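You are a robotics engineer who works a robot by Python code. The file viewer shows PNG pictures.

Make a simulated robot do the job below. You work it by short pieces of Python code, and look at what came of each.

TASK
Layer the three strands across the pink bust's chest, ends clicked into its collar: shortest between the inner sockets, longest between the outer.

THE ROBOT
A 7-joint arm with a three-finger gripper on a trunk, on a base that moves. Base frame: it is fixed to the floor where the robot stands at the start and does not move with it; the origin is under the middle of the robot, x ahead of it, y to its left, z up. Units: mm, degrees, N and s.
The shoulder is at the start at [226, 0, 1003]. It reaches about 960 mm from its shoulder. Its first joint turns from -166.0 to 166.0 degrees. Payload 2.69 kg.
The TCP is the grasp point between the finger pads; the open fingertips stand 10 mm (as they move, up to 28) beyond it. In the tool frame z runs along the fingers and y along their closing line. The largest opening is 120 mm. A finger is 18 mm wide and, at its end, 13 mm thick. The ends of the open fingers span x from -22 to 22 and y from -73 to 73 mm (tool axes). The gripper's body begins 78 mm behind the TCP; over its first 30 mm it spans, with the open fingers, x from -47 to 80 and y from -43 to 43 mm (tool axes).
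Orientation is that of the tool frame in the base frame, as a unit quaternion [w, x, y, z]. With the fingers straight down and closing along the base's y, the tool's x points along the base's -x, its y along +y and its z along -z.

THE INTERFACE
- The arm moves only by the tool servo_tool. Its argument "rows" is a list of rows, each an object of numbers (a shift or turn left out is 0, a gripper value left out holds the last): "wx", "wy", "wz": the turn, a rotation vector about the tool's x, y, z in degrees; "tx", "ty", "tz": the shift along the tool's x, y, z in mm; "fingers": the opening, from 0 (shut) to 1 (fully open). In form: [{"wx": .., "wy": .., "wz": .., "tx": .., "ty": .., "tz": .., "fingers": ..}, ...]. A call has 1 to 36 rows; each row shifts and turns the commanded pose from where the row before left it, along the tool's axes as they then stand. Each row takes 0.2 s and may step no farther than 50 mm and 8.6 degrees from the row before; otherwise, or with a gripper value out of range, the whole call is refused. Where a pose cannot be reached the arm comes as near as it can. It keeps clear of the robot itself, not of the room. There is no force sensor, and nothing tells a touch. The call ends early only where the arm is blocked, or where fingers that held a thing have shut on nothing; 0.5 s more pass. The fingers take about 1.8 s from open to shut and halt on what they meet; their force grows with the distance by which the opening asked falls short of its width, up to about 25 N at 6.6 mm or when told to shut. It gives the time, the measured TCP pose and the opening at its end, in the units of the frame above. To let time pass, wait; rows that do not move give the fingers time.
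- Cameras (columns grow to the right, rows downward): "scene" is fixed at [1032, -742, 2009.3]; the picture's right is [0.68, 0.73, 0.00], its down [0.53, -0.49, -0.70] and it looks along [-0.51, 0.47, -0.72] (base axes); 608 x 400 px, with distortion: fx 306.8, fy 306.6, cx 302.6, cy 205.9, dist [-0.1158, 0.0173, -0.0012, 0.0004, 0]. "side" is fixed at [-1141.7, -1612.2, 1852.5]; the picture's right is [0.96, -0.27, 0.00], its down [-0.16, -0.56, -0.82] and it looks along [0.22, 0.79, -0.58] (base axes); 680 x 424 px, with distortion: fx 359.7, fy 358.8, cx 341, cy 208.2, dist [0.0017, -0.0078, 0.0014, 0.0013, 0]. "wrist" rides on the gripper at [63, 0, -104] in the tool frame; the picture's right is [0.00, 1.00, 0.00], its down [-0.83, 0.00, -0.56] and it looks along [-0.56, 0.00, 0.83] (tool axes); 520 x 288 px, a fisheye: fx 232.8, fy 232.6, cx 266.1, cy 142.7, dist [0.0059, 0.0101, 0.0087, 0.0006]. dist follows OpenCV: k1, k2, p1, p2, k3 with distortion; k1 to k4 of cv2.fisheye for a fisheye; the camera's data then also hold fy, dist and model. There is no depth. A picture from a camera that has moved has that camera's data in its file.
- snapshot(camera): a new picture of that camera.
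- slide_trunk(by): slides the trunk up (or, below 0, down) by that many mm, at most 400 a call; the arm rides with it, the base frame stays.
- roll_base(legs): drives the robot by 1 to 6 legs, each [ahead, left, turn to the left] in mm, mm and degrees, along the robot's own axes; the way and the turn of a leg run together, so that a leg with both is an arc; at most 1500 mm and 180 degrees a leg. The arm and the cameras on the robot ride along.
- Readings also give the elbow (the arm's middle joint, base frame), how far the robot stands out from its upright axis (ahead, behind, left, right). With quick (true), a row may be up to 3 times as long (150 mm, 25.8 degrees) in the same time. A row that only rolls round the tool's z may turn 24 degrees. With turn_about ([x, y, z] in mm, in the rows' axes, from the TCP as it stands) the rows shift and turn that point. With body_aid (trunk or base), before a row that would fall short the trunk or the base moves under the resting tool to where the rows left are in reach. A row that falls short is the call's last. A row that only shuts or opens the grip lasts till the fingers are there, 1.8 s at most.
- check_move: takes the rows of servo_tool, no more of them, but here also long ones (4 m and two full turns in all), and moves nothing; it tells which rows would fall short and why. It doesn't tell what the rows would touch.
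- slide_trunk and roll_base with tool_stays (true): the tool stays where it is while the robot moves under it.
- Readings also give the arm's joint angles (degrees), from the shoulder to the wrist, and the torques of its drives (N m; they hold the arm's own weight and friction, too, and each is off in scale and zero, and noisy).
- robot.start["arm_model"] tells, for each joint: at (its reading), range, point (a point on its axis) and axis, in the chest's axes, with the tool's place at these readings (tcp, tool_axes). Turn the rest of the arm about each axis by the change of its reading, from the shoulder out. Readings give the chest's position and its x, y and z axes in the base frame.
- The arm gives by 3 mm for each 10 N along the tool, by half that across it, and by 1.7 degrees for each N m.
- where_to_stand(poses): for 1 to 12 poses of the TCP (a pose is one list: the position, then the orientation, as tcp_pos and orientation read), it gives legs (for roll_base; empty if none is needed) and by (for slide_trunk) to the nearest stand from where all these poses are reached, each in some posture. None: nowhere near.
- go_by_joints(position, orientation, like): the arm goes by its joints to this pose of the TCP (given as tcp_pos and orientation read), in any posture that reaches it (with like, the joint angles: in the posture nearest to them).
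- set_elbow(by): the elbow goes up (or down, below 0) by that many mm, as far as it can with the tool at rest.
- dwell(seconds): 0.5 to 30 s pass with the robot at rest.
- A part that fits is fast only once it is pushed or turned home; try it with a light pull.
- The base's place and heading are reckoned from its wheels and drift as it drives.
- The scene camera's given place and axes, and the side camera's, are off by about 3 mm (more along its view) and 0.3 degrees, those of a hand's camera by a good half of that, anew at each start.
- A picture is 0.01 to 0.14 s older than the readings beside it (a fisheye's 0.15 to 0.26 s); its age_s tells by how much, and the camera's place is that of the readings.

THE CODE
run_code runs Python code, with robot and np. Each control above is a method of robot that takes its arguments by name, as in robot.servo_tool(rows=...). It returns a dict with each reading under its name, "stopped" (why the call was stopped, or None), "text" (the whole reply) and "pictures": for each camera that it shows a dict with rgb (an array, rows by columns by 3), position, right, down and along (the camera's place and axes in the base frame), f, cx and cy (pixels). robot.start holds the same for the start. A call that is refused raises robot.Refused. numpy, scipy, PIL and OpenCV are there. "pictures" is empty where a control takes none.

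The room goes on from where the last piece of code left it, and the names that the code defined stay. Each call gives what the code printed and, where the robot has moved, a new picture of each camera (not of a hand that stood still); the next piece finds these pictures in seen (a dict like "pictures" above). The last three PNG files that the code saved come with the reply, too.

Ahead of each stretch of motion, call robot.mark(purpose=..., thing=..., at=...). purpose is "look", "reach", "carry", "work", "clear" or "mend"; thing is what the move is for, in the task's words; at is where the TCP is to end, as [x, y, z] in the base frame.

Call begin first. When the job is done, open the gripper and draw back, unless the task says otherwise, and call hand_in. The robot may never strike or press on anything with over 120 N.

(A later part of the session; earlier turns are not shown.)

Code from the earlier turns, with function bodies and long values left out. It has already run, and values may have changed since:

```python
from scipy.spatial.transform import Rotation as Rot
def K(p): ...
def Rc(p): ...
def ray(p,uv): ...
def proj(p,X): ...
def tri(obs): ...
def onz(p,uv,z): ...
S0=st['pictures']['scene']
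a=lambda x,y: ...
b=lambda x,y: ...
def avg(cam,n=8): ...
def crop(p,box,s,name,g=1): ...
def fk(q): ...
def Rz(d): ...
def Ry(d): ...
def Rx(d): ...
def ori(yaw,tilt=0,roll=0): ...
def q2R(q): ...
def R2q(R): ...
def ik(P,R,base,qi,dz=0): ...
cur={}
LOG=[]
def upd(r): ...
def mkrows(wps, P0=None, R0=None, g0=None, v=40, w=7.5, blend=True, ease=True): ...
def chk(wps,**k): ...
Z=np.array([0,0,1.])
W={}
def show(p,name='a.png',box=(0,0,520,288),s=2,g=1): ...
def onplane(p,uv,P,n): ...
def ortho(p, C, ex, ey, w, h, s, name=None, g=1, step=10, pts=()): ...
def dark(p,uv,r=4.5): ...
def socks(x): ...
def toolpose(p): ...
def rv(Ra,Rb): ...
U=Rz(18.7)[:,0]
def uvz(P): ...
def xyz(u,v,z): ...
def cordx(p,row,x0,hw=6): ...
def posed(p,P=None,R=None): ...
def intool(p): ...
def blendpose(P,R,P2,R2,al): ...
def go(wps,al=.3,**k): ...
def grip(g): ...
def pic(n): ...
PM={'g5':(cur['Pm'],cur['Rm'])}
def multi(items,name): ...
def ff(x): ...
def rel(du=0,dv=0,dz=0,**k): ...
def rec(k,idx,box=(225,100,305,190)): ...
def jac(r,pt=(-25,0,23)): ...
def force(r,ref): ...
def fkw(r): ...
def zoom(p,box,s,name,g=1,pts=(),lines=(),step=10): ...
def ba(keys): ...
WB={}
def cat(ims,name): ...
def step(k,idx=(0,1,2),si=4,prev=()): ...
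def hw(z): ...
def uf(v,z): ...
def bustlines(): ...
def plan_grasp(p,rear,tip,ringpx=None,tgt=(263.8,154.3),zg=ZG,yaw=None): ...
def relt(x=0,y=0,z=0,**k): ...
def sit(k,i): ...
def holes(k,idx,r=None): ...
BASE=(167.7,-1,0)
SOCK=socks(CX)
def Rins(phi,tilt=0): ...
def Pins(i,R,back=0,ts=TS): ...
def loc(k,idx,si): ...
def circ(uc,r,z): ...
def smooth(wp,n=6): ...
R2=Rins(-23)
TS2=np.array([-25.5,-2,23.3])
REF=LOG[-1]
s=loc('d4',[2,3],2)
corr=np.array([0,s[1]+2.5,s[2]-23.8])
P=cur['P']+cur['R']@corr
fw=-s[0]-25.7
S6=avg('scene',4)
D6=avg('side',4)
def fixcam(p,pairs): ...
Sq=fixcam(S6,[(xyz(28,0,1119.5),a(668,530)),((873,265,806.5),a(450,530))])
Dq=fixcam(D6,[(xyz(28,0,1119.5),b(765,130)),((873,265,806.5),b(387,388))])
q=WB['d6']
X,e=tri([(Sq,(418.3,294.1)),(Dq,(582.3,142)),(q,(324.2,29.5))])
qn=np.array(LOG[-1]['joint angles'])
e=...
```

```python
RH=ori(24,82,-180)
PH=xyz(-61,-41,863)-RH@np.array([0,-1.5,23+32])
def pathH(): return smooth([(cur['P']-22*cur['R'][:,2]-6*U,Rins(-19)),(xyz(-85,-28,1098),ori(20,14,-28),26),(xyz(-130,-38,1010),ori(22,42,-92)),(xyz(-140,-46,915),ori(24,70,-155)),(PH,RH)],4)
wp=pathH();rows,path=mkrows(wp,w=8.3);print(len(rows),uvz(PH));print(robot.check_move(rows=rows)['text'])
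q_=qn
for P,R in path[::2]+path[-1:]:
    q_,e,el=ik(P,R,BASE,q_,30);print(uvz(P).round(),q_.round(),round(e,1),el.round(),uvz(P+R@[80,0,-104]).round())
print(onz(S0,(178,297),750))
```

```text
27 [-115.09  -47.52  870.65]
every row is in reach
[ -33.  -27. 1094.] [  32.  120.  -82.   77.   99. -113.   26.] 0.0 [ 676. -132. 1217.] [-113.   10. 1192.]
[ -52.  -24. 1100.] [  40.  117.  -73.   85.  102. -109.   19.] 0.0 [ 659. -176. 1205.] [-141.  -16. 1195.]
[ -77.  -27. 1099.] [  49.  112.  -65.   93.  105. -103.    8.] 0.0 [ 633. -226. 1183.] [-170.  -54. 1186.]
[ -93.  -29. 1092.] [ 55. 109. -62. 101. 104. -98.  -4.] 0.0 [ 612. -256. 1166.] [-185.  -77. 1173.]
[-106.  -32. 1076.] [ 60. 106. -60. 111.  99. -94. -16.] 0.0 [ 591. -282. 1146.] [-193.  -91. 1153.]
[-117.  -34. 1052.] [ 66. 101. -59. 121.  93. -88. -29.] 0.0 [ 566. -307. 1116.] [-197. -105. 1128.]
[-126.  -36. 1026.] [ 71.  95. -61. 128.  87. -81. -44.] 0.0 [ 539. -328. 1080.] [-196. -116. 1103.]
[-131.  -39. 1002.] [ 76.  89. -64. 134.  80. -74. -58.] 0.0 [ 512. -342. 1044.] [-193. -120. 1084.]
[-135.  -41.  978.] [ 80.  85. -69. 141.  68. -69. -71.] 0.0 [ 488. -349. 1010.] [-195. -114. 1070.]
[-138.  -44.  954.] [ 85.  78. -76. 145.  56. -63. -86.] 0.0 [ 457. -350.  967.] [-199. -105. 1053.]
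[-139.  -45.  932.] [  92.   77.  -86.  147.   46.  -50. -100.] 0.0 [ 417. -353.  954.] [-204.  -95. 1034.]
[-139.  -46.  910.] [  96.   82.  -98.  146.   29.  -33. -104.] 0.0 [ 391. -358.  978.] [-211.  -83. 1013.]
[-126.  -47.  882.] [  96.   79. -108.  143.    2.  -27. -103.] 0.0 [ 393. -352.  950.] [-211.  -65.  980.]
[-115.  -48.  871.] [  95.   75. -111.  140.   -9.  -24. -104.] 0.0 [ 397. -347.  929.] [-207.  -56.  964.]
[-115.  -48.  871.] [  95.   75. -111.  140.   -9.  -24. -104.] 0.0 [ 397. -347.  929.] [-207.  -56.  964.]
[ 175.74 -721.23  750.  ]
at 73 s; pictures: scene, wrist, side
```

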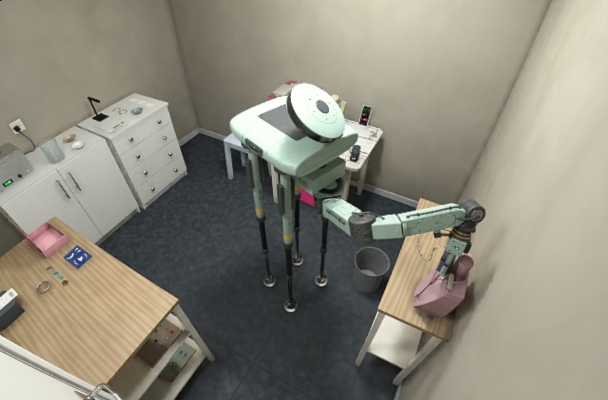

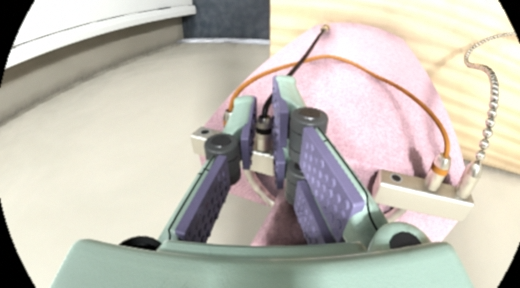

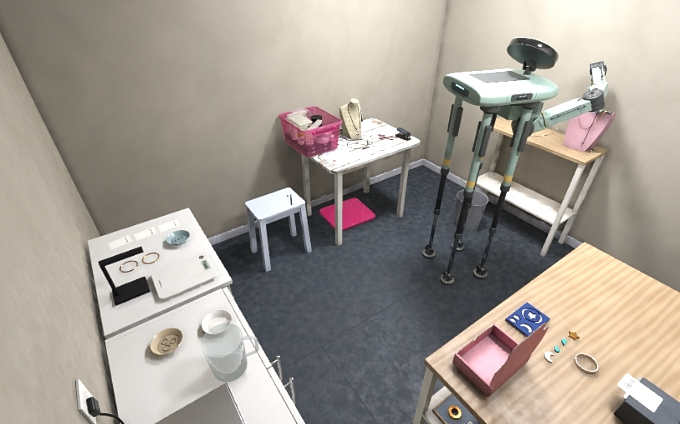

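```python
robot.mark(purpose='clear',thing='first end of the dark strand',at=(cur['P']-22*cur['R'][:,2]).tolist())
go([(cur['P']+1.2*U+.7*Z,cur['R'],16.5)],al=0);force(LOG[-1],REF)
robot.mark(purpose='reach',thing='second end of the shortest (dark) strand, hanging on the chest',at=(PH+32*RH[:,2]).tolist())
wp=smooth([(cur['P']-22*cur['R'][:,2]-6*U,Rins(-19)),(xyz(-85,-28,1098),ori(20,14,-28),26),(xyz(-122,-38,1010),ori(22,42,-92)),(xyz(-126,-60,925),ori(24,62,-138))],4)
go(wp,w=8.3);p=pic('e1');PM['e1']=(cur['Pm'],cur['Rm'])
c=proj(p,xyz(-63,-42,850)).astype(int);print(c);zoom(p,(c[0]-50,c[1]-45,c[0]+50,c[1]+45),10,'a.png',1.3,pts=proj(p,[xyz(-61,-41,863)]))
```

```text
t 73.6 P [ 952.2   33.1 1079.1] gap 16.3 q [31.7, 117.9, -81.9, 79.1, 95.4, -113.6, 27.1] stop None
  err uvz [ 0.98 -0.23 -1.02] [-0.02 -0.28  0.09] 1 rows; tq [-2.38, 19.55, 9.28, -2.93, -0.5, -0.57, -0.09]
force on hand uvz [ 0.43  0.01 -0.13] resid [-0.85  0.45 -0.73 -0.55  0.03 -0.04 -0.05]
t 78.4 P [870.1 -22.5 923.5] gap 26.3 q [90.1, 71.0, -82.9, 141.6, 55.1, -52.9, -107.8] stop None
  err uvz [ 0.75  0.21 -1.39] [-0.04  0.32 -0.09] 22 rows; tq [-1.92, 12.03, 9.85, 2.65, -0.59, 1.14, -0.09]
[281 112]
at 78 s; pictures: scene, wrist, side, a.png
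```

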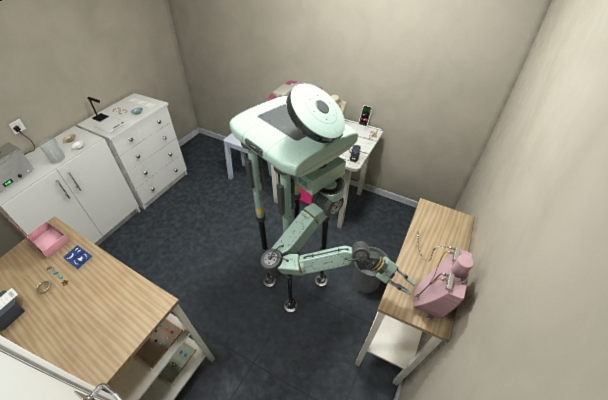

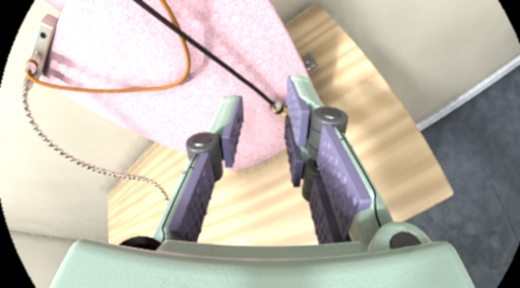

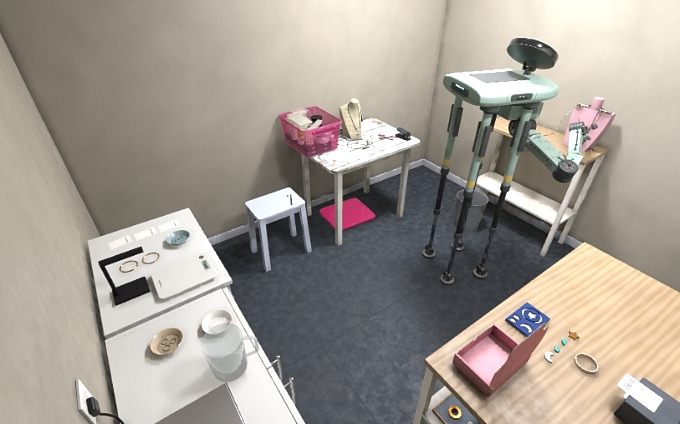

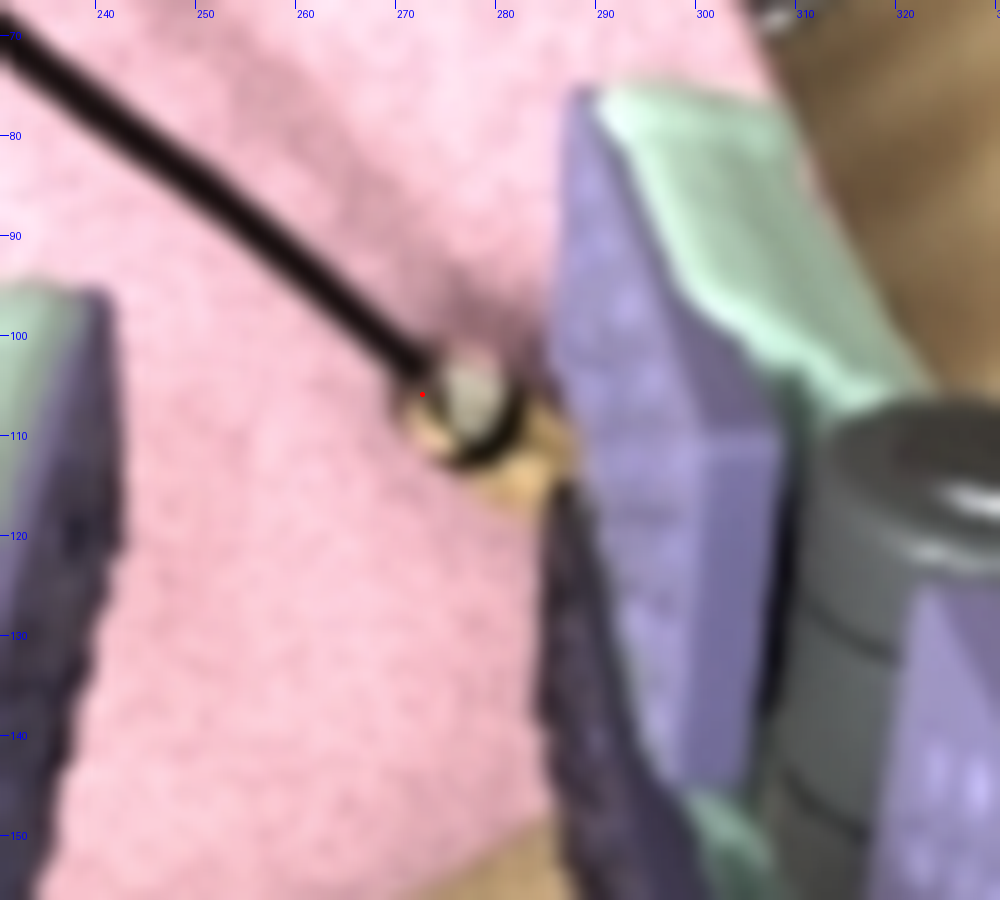

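```python
E1=posed(W['e1'],*PM['e1'])
X,e=tri([(E1,(273,104)),(WB['d6'],(324.2,29.5))]);print(uvz(X),e)
X,e=tri([(E1,(273,104)),(WB['d6'],(324.2,29.5)),(Sq,(418.3,294.1)),(Dq,(582.3,142))]);print(uvz(X),e)
print(uvz(onz(E1,[(285,148),(272,156),(255,165),(240,169)],800)))
PH=X-RH@np.array([0,-1.5,23+30]);print(uvz(PH))
go([(PH,RH)],w=8.3);p=pic('e2');PM['e2']=(cur['Pm'],cur['Rm']);E2=posed(p,*PM['e2'])
zoom(p,(215,60,315,160),10,'a.png',1.3,pts=proj(p,[X]));zoom(p,(0,0,520,288),3,'b.png',1.3)
```

```text
[-61.68 -43.08 865.36] [array([-0.2,  0.5]), array([-0.3,  0.2])]
[-60.87 -41.71 863.42] [array([-0.4,  1.6]), array([0.9, 0.8]), array([-0.4,  0.6]), array([ 0.2, -0.3])]
[[-68.61 -11.01 800.  ]
 [-69.02   8.05 800.  ]
 [-67.91  34.24 800.  ]
 [-61.85  58.21 800.  ]]
[-112.99  -48.05  870.8 ]
t 80.4 P [878.6  -6.6 869.9] gap 26.3 q [99.4, 62.7, -107.5, 139.1, 15.0, -24.7, -136.0] stop None
  err uvz [ 0.86  0.84 -0.66] [ 0.1   0.13 -0.13] 8 rows; tq [-2.34, 9.58, 9.39, 6.04, -0.47, 0.91, -0.09]
at 80 s; pictures: scene, wrist, side, a.png, b.png
```

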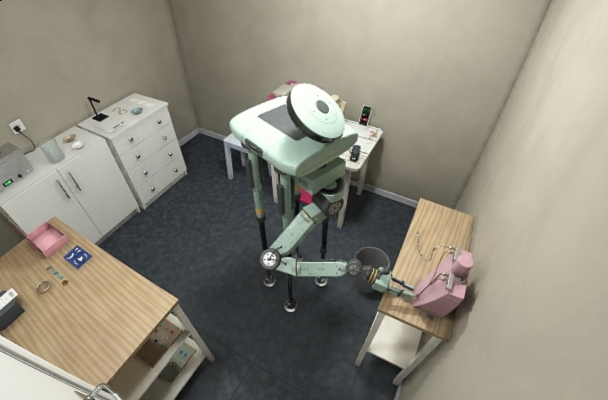

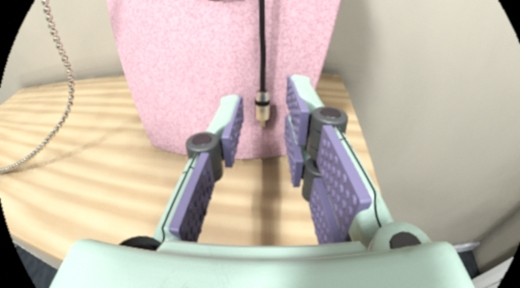

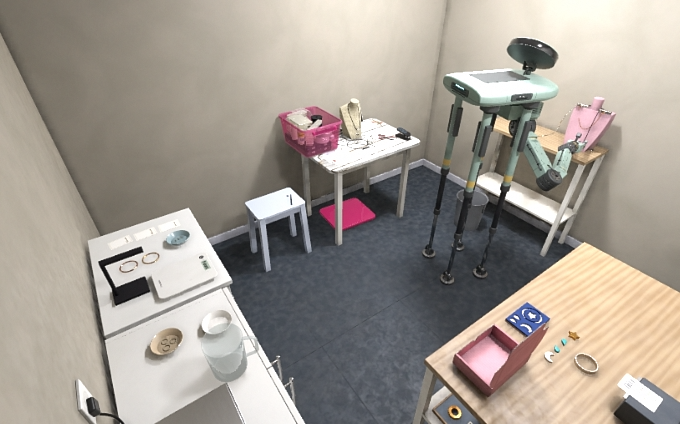

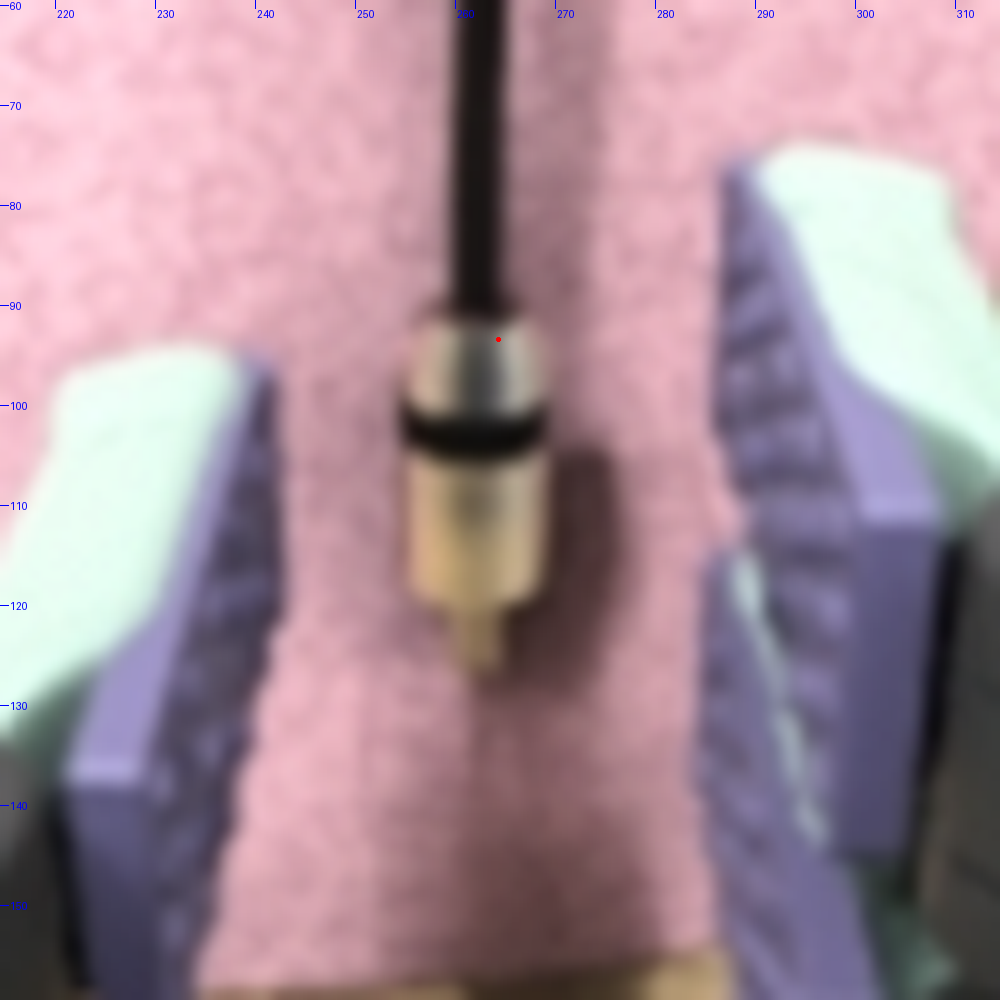

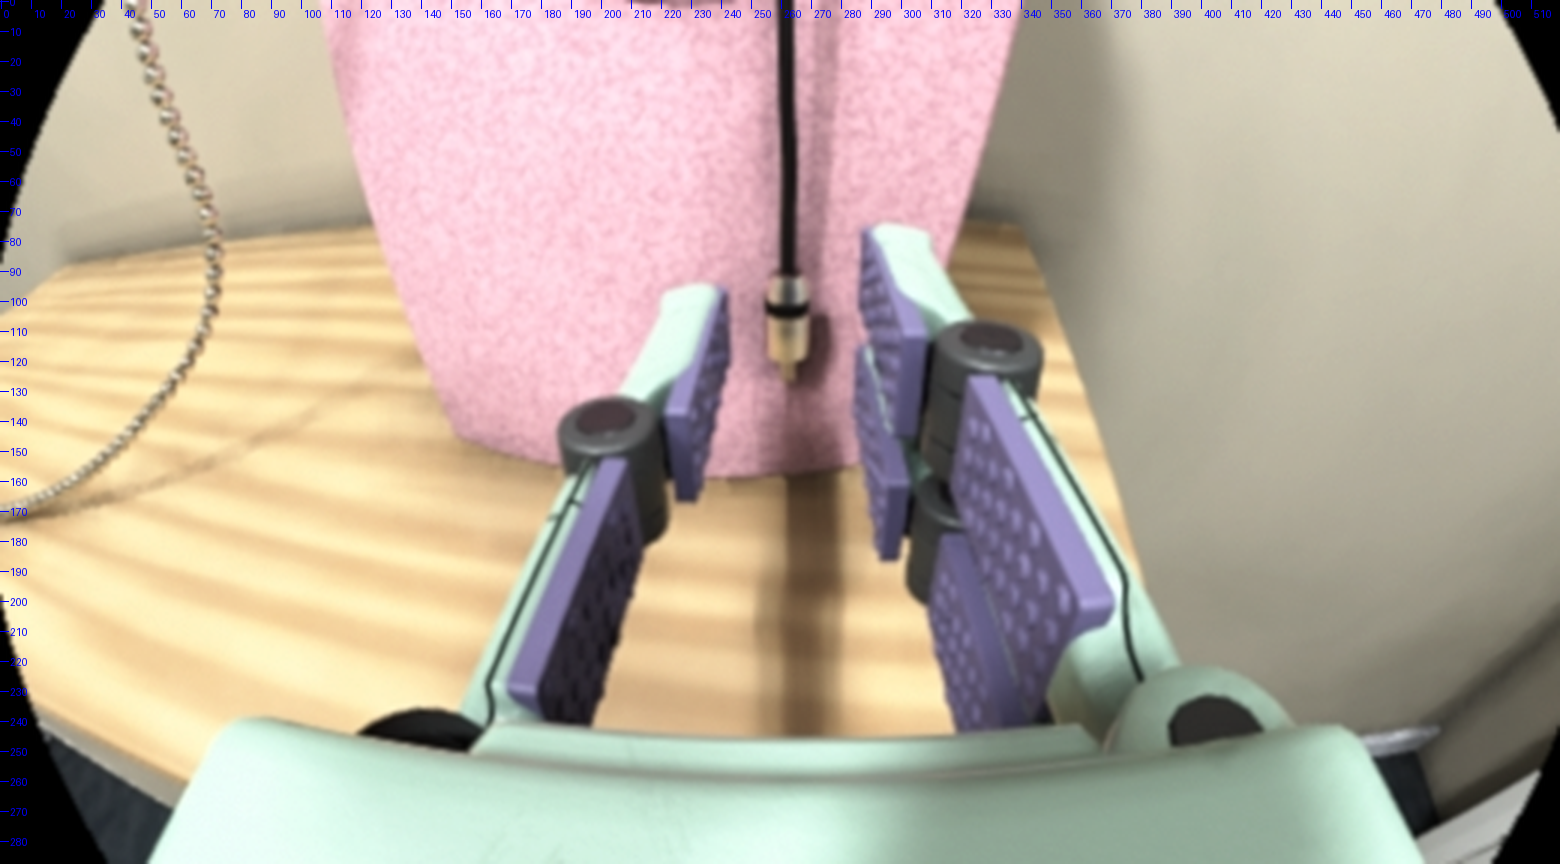

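```python
Xr,e=tri([(E1,(273,104.5)),(E2,(262.2,90.5)),(WB['d6'],(324.2,29.5))]);print('rear',uvz(Xr),e,E2['R'].T@(Xr-E2['P']))
X2,e=tri([(E1,(273,104.5)),(E2,(262.2,90.5))]);print('rear',uvz(X2),e)
Xg,e=tri([(E1,(277.6,107.6)),(E2,(262,100.3))]);print('ring',uvz(Xg),e)
print(uvz(onz(E2,[(152,145),(170,151),(186,155),(236,158.5),(250,158.3),(262,157.5),(275,156),(286,154.3)],799)))
T2=intool(W['e2']);zr=(E2['R'].T@(Xr-E2['P']))[2];A=onz(T2,(262.2,90.5),zr)
for dz in (-3,-1.5,0,1.5,3): print(dz,np.degrees(dz/31),np.linalg.norm(onz(T2,(262.3,127.3),zr+dz)-A))
print('table ref',np.linalg.norm(np.diff(onz(intool(W['d2']),[(264,111.5),(264,153.2)],24),axis=0)))
def ringw(p,row,x0=263):
    G=p['rgb'].astype(float).mean(2);return G[row-1:row+2,x0-11:x0+12].min(0).round()
print(ringw(W['e2'],101));
S7=avg('scene',4);zoom(S7,(400,280,430,310),24,'a.png')
cat([ortho(q,Xr-12*Z,U,-Z,50,90,9,None,1.3,10) for q in (E1,fixcam(S7,[(Xr,(418.3,294.1))]),fixcam(D6,[(Xr,(582.3,142))]))],'b.png')
```

```text
rear [-61.94 -41.85 865.92] [array([-1.6,  0.7]), array([3. , 0.6]), array([0.6, 0.1])] [ 2.73 -0.61 50.57]
rear [-59.11 -40.72 863.63] [array([-1.9,  0.1]), array([1.9, 1.4])]
ring [-57.46 -40.2  854.32] [array([-1.7,  0.1]), array([1.6, 1.3])]
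[[-56.67  74.69 799.  ]
 [-62.88  50.57 799.  ]
 [-66.27  32.   799.  ]
 [-65.5  -16.03 799.  ]
 [-63.98 -28.44 799.  ]
 [-61.93 -38.93 799.  ]
 [-58.94 -50.31 799.  ]
 [-55.84 -60.08 799.  ]]
-3 -5.544752856104741 28.61393535284719
-1.5 -2.7723764280523704 29.367921541951418
0 0.0 30.202964146209457
1.5 2.7723764280523704 31.112537327352776
3 5.544752856104741 32.09030418803054
table ref 31.710843204121492
[163. 160. 132.  79.  48.  53.  58.  54.  50.  48.  46.  49.  52.  54.  55.  48.  52.  82. 115. 128. 136. 148. 157.]
px offset [array([-0.85, -1.04])]
px offset [array([-1.14, -0.48])]
at 80 s; pictures: a.png, b.png
```

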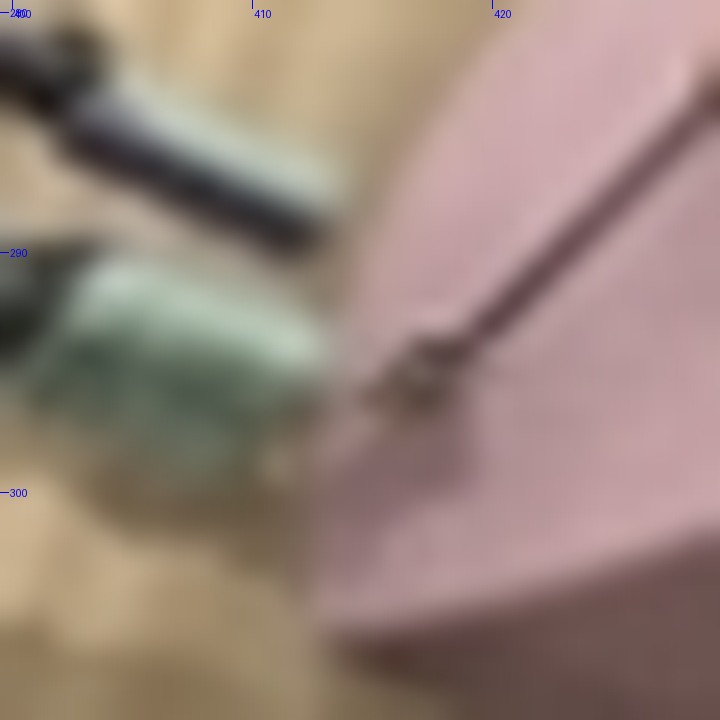

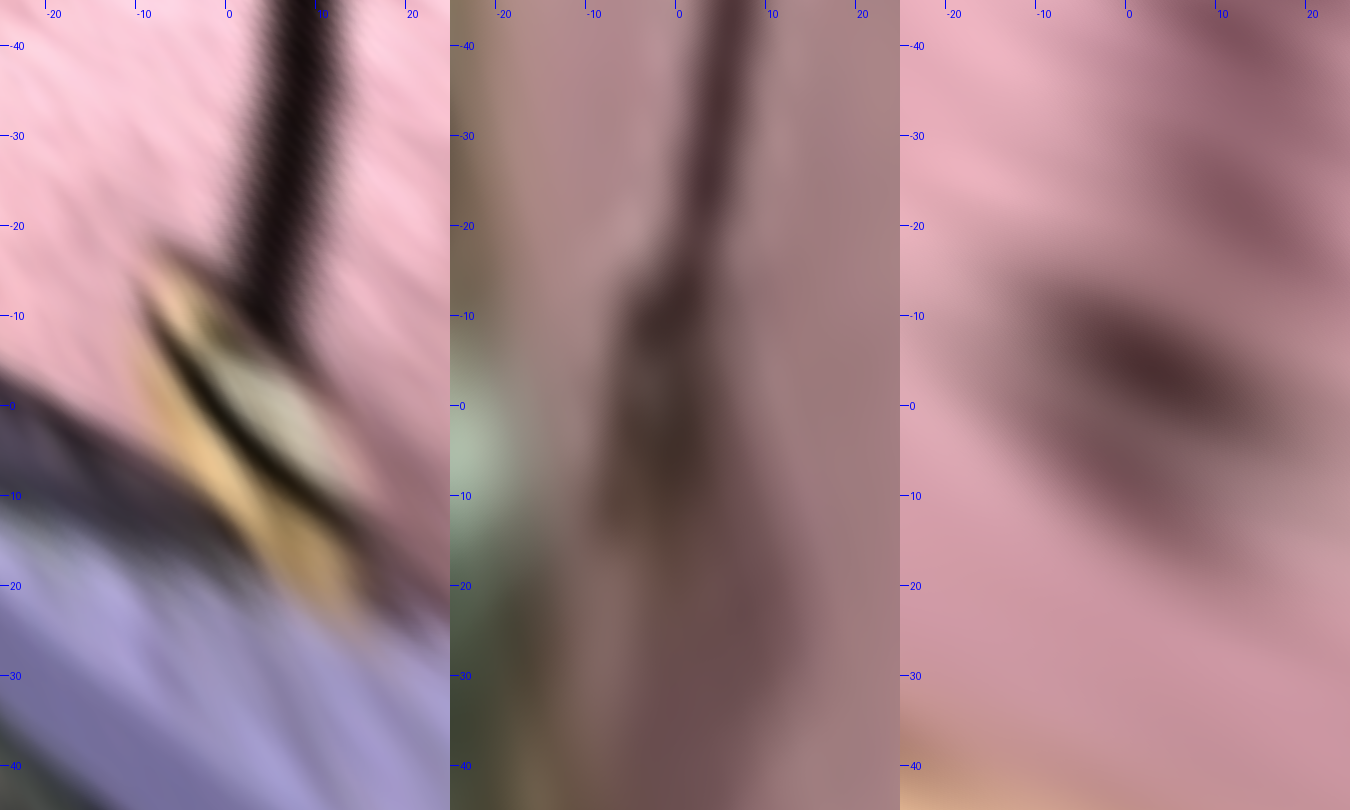

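```python
REF=LOG[-1]
A=cur['P']+cur['R']@onz(T2,(262.2,90.5),52.3)
RG2=ori(30,83,-180);G=A-RG2@np.array([-1.2,-1.4,23.6+1.0])
go([(G-12*RG2[:,2],RG2,21),(G,RG2)],v=7,w=3)
force(LOG[-1],REF);pic('e3');multi([(W[j],(215,65,315,170),7) for j in ('d2','e3')],'a.png')
zoom(avg('scene',4),(400,280,430,310),24,'b.png')
```

```text
t 82.1 P [905.8   2.  869.1] gap 21.2 q [92.9, 67.0, -105.2, 132.7, 18.5, -16.8, -135.1] stop None
  err uvz [ 0.92 -0.81 -0.19] [-0.13  0.11  0.06] 6 rows; tq [-1.86, 10.73, 9.85, 5.3, -0.44, 1.11, -0.1]
force on hand uvz [ 0.02  0.84 -0.83] resid [ 0.05  1.03 -0.16 -0.53  0.13  0.21  0.01]
at 82 s; pictures: scene, wrist, side, a.png, b.png
```

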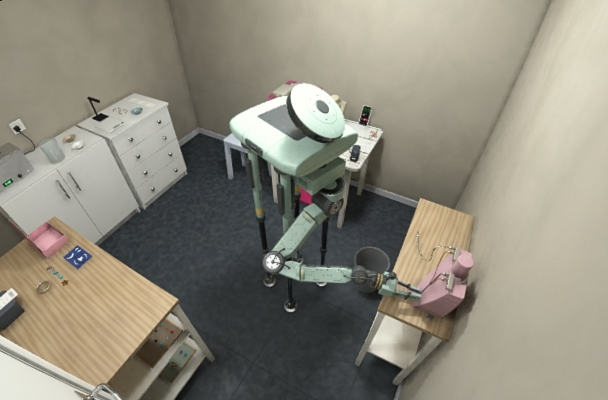

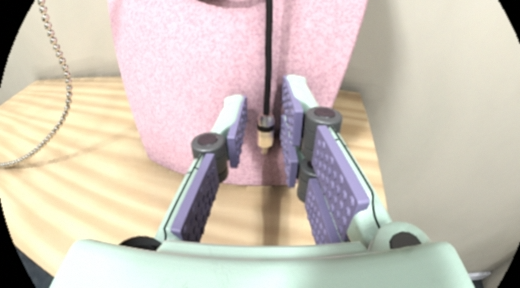

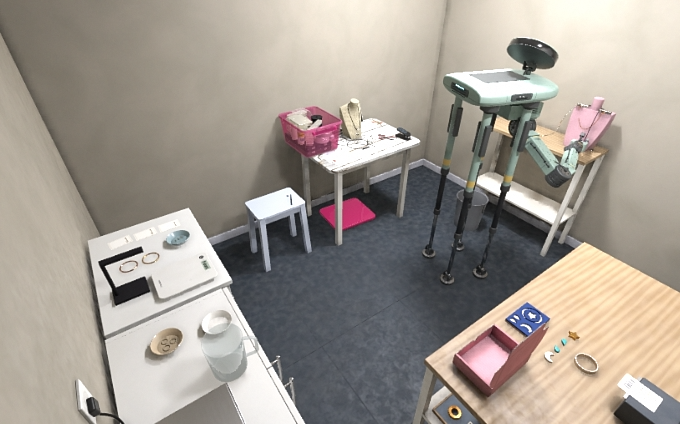

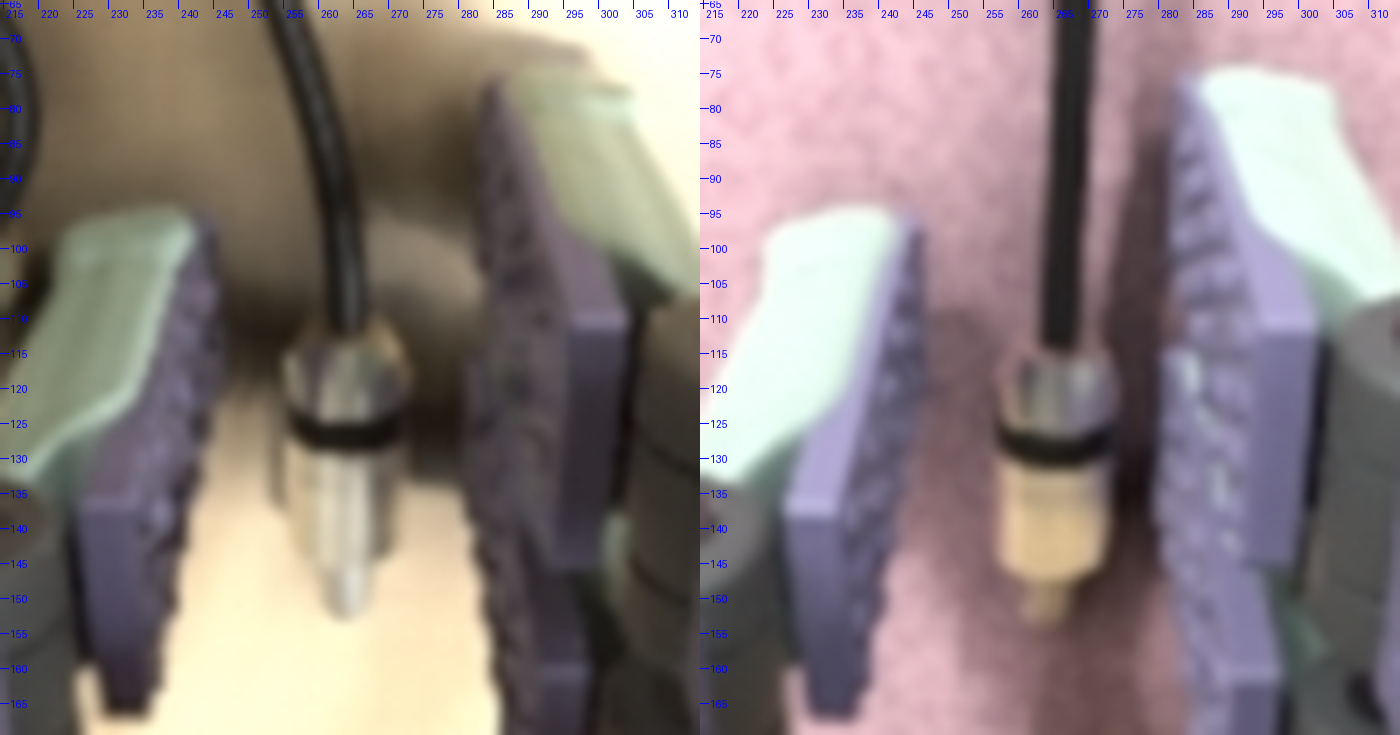

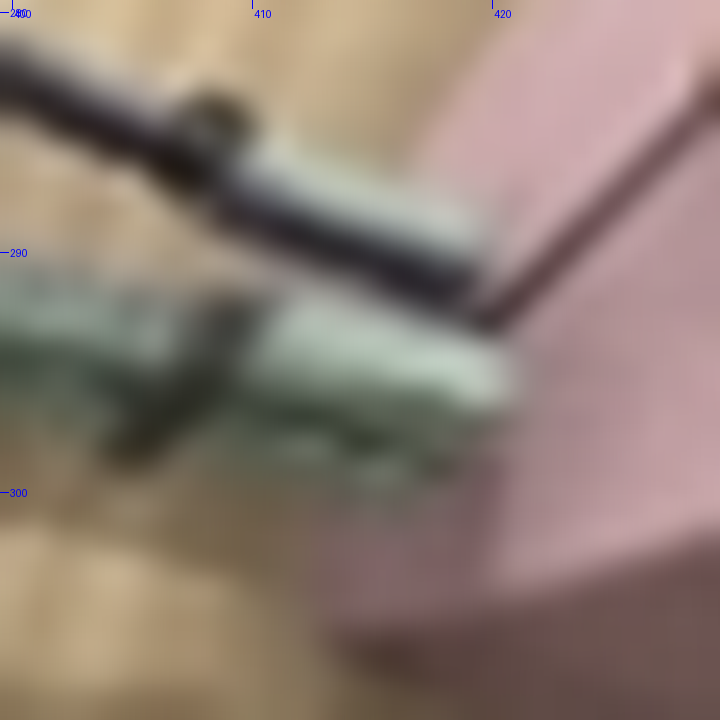

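```python
REF=LOG[-1]
relt(-0.8,0.7,3,v=1.6);force(LOG[-1],REF)
pic('e4');multi([(W[j],(215,65,315,170),7) for j in ('e3','e4')],'a.png')
```

```text
t 82.8 P [907.1   3.4 867.9] gap 21.2 q [92.5, 66.8, -105.2, 132.3, 18.3, -16.8, -135.1] stop None
  err uvz [-0.46 -0.44 -0.42] [-0.14  0.04  0.  ] 2 rows; tq [-1.71, 10.92, 10.25, 5.77, -0.35, 1.0, -0.07]
force on hand uvz [ 2.14  0.23 -0.35] resid [-0.3   0.01  0.39  0.22  0.07 -0.12  0.03]
at 83 s; pictures: scene, wrist, side, a.png
```

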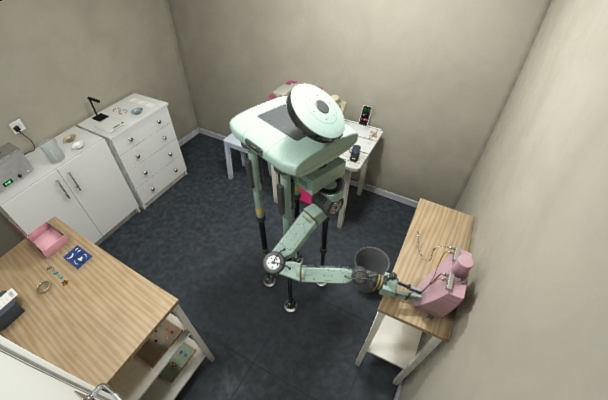

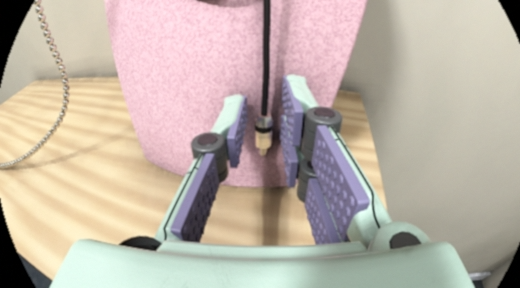

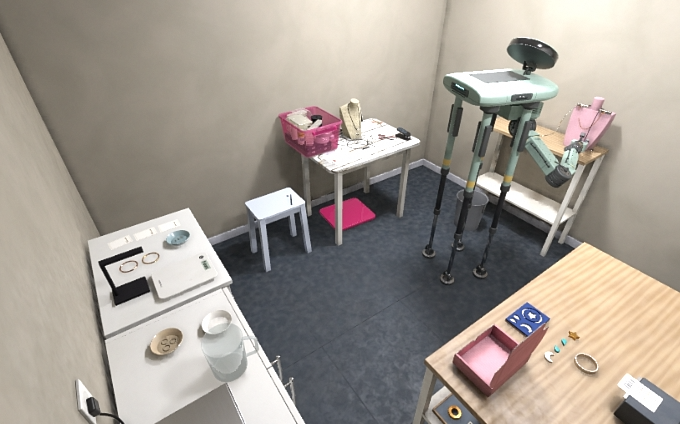

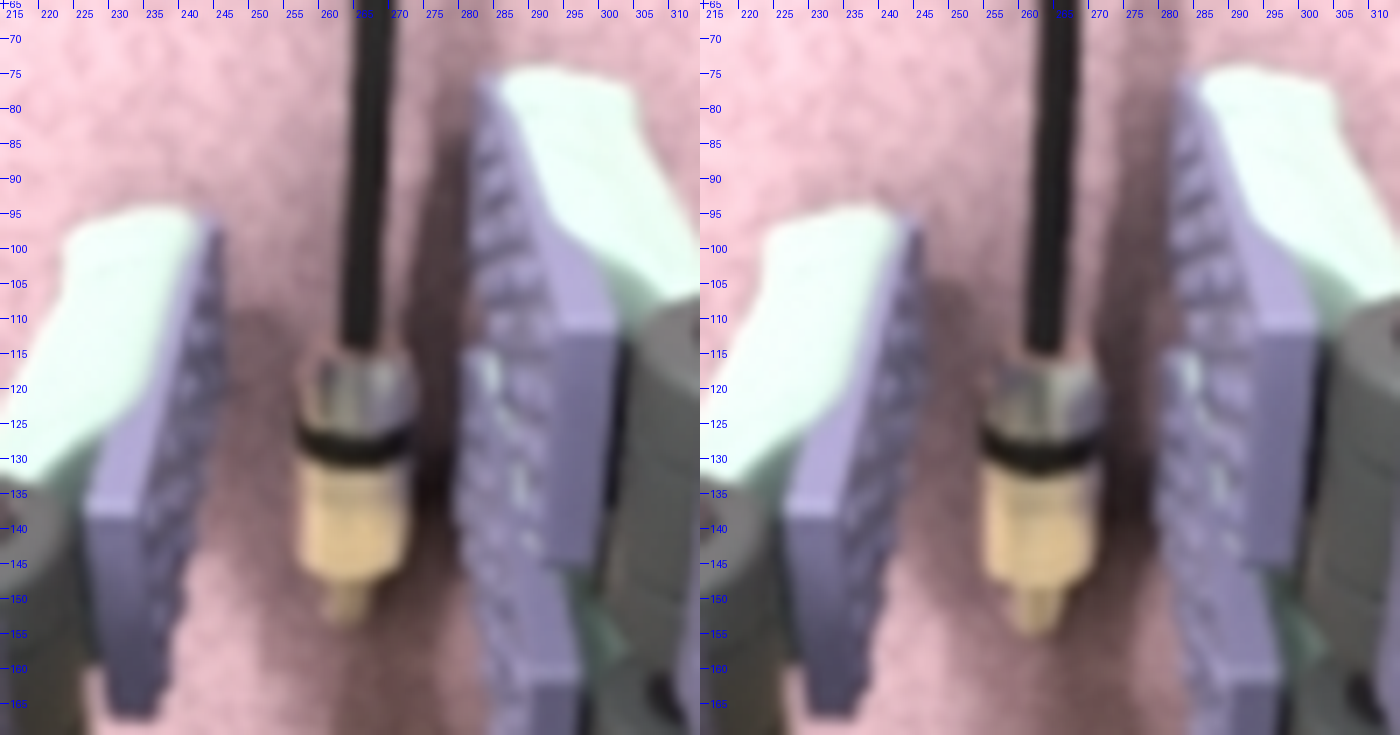

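```python
pv=np.array([-8,0,25.]);Rn=Rz(-3)@cur['R'];Pn=cur['P']+cur['R']@(pv+[-1.1,0,2.2])-Rn@pv
go([(Pn,Rn)],al=0,v=1.6,w=2);force(LOG[-1],REF)
pic('e5');multi([(W[j],(215,65,315,170),7) for j in ('e4','e5')],'a.png')
```

```text
t 83.6 P [907.5   5.  868.8] gap 21.2 q [93.1, 62.2, -104.5, 133.7, 18.3, -22.0, -138.3] stop None
  err uvz [-1.36 -0.28  1.2 ] [-0.05 -0.08 -0.08] 2 rows; tq [-2.86, 10.11, 8.95, 5.54, -0.27, 0.99, -0.11]
force on hand uvz [-1.23 -1.34  1.55] resid [-0.13 -0.36  0.12  0.19 -0.02 -0.08 -0.04]
at 84 s; pictures: scene, wrist, side, a.png
```

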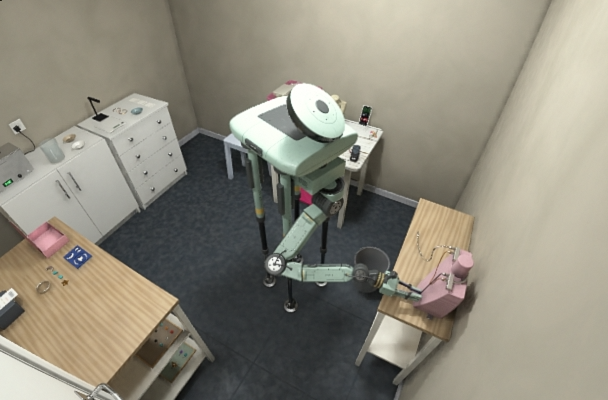

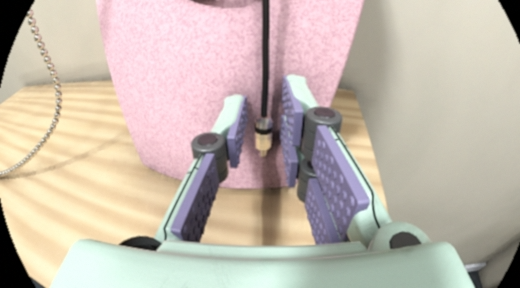

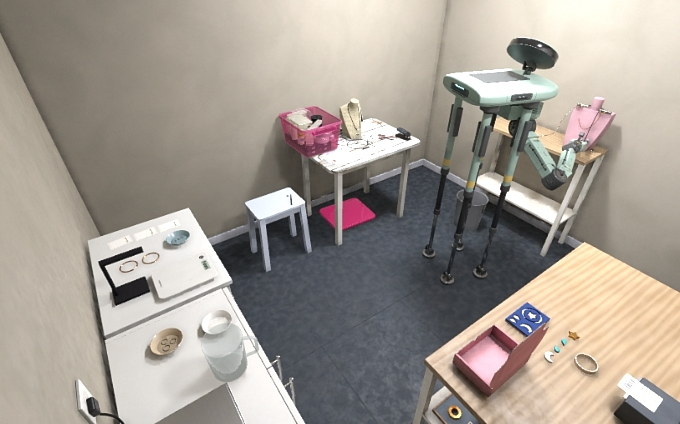

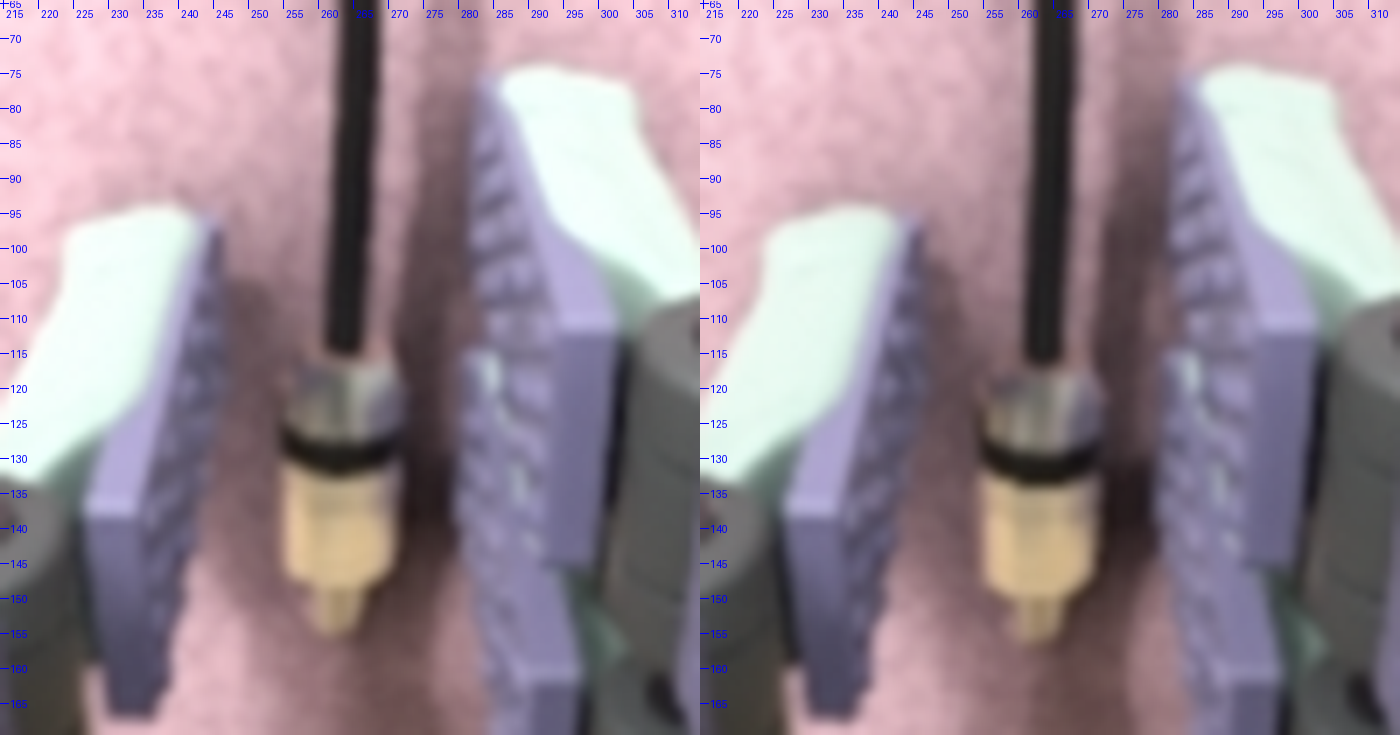

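```python
grip(0);force(LOG[-1],REF)
pic('e6');multi([(W[j],(230,90,300,170),7) for j in ('e5','e6','d4')],'a.png')
R3=Rins(27)
wp=smooth([(cur['P']-22*cur['R'][:,2]+14*Z,ori(26,80,-170)),(xyz(-118,-15,935),ori(24,64,-128)),(xyz(-118,15,1010),ori(22,38,-72)),(xyz(-95,30,1072),Rot.from_rotvec(U*np.radians(18)).as_matrix()@ori(20,10,-18)),(Pins(3,R3,30,TS2),R3)],4)
rows,path=mkrows(wp,w=8);print(len(rows));print(robot.check_move(rows=rows)['text'])
anch=SOCK[2]-24*U
for P,R in path[::2]+path[-1:]:
    rear=P+R@[-2,-1.5,23.6];print(uvz(rear).round(),round(np.linalg.norm(rear-anch)),uvz(P+R@[-34,-1.5,23.6]).round())
print(np.linalg.norm(cur['P']+cur['R']@[-2,-1.5,23.6]-anch))
```

```text
t 84.3 P [908.1   4.6 867.5] gap 10.2 q [93.1, 61.9, -104.5, 133.7, 18.0, -22.4, -138.3] stop None
  err uvz [-0.9  -0.98  0.01] [-0.17 -0.29 -0.01] [-3.87, 9.69, 9.14, 6.23, -0.2, 1.43, -0.01]
force on hand uvz [-3.11 -2.78  0.77] resid [-0.11 -0.35  0.23  0.13  0.02 -0.08  0.03]
29
every row is in reach
[-64. -43. 866.] 195 [-69. -42. 834.]
[-82. -41. 883.] 183 [-90. -33. 853.]
[-90. -30. 898.] 172 [-100.  -15.  871.]
[-95. -17. 916.] 160 [-106.    5.  895.]
[-98.  -7. 933.] 148 [-108.   20.  918.]
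[-100.   -0.  949.] 137 [-106.   30.  941.]
[-101.    7.  967.] 127 [-103.   39.  965.]
[-102.   14.  984.] 119 [-99.  46. 988.]
[-102.   19. 1000.] 113 [ -92.   49. 1008.]
[-100.   24. 1015.] 108 [ -84.   50. 1025.]
[ -97.   28. 1030.] 103 [ -76.   49. 1041.]
[ -93.   32. 1043.] 101 [ -67.   47. 1053.]
[ -88.   37. 1050.] 101 [ -58.   45. 1058.]
[ -70.   43. 1056.] 96 [ -38.   45. 1059.]
[ -58.   45. 1058.] 93 [ -26.   45. 1058.]
[ -58.   45. 1058.] 93 [ -26.   45. 1058.]
197.23770302114042
at 84 s; pictures: scene, wrist, side, a.png
```

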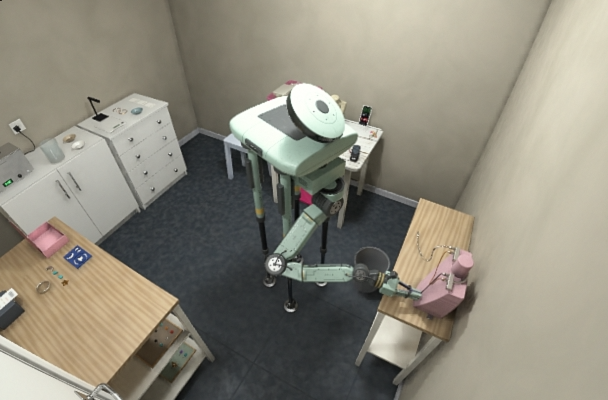

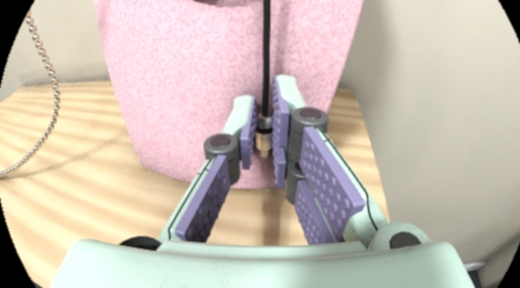

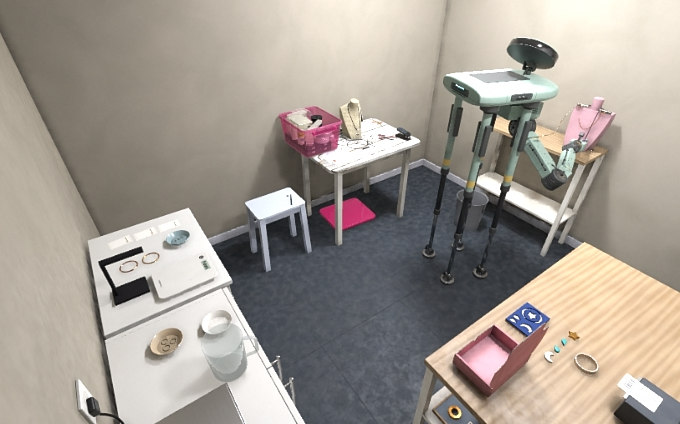

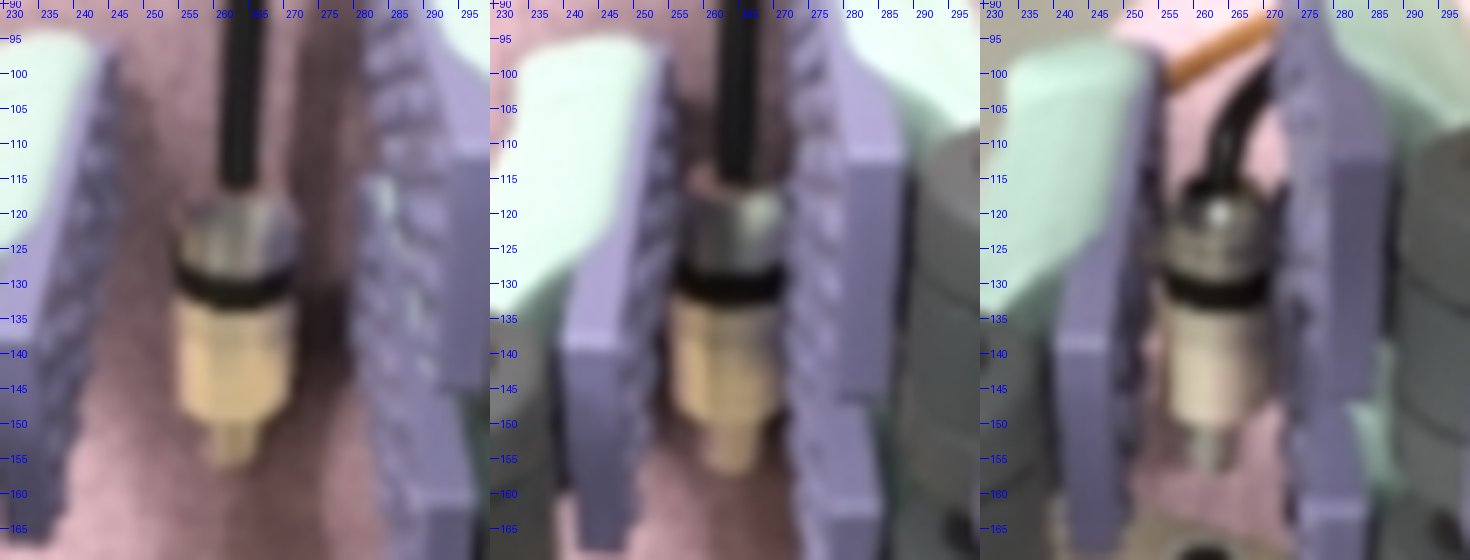

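```python
TS3=np.array([-25.8,-1.8,24.5])
robot.mark(purpose='carry',thing='second end of the dark strand, to the left inner socket',at=Pins(3,R3,0,TS3).tolist())
wp=smooth([(cur['P']-22*cur['R'][:,2]+14*Z,ori(26,80,-170)),(xyz(-118,-15,935),ori(24,64,-128)),(xyz(-118,15,1010),ori(22,38,-72)),(xyz(-95,30,1072),Rot.from_rotvec(U*np.radians(18)).as_matrix()@ori(20,10,-18)),(Pins(3,R3,32,TS3),R3),(Pins(3,R3,20,TS3),R3)],4)
go(wp,w=8,v=25);REF=LOG[-1]
p=pic('e7');q=posed(p,cur['Pm'],cur['Rm']);zoom(p,(40,20,380,250),4,'b.png',pts=proj(q,SOCK));multi([(W[j],(225,100,305,190),8) for j in ('d4','e7')],'a.png')
zoom(avg('scene',4),(425,235,475,295),14,'c.png')
```

```text
t 90.6 P [ 912.1   90.5 1080.5] gap 10.2 q [39.6, 102.3, -64.9, 77.0, 122.8, -103.9, 32.2] stop None
  err uvz [ 0.38 -0.6   0.33] [-0.1  -0.11 -0.11] 29 rows; tq [-1.43, 20.2, 10.35, -0.43, 0.66, 0.23, -0.11]
at 91 s; pictures: scene, wrist, side, b.png, a.png, c.png
```

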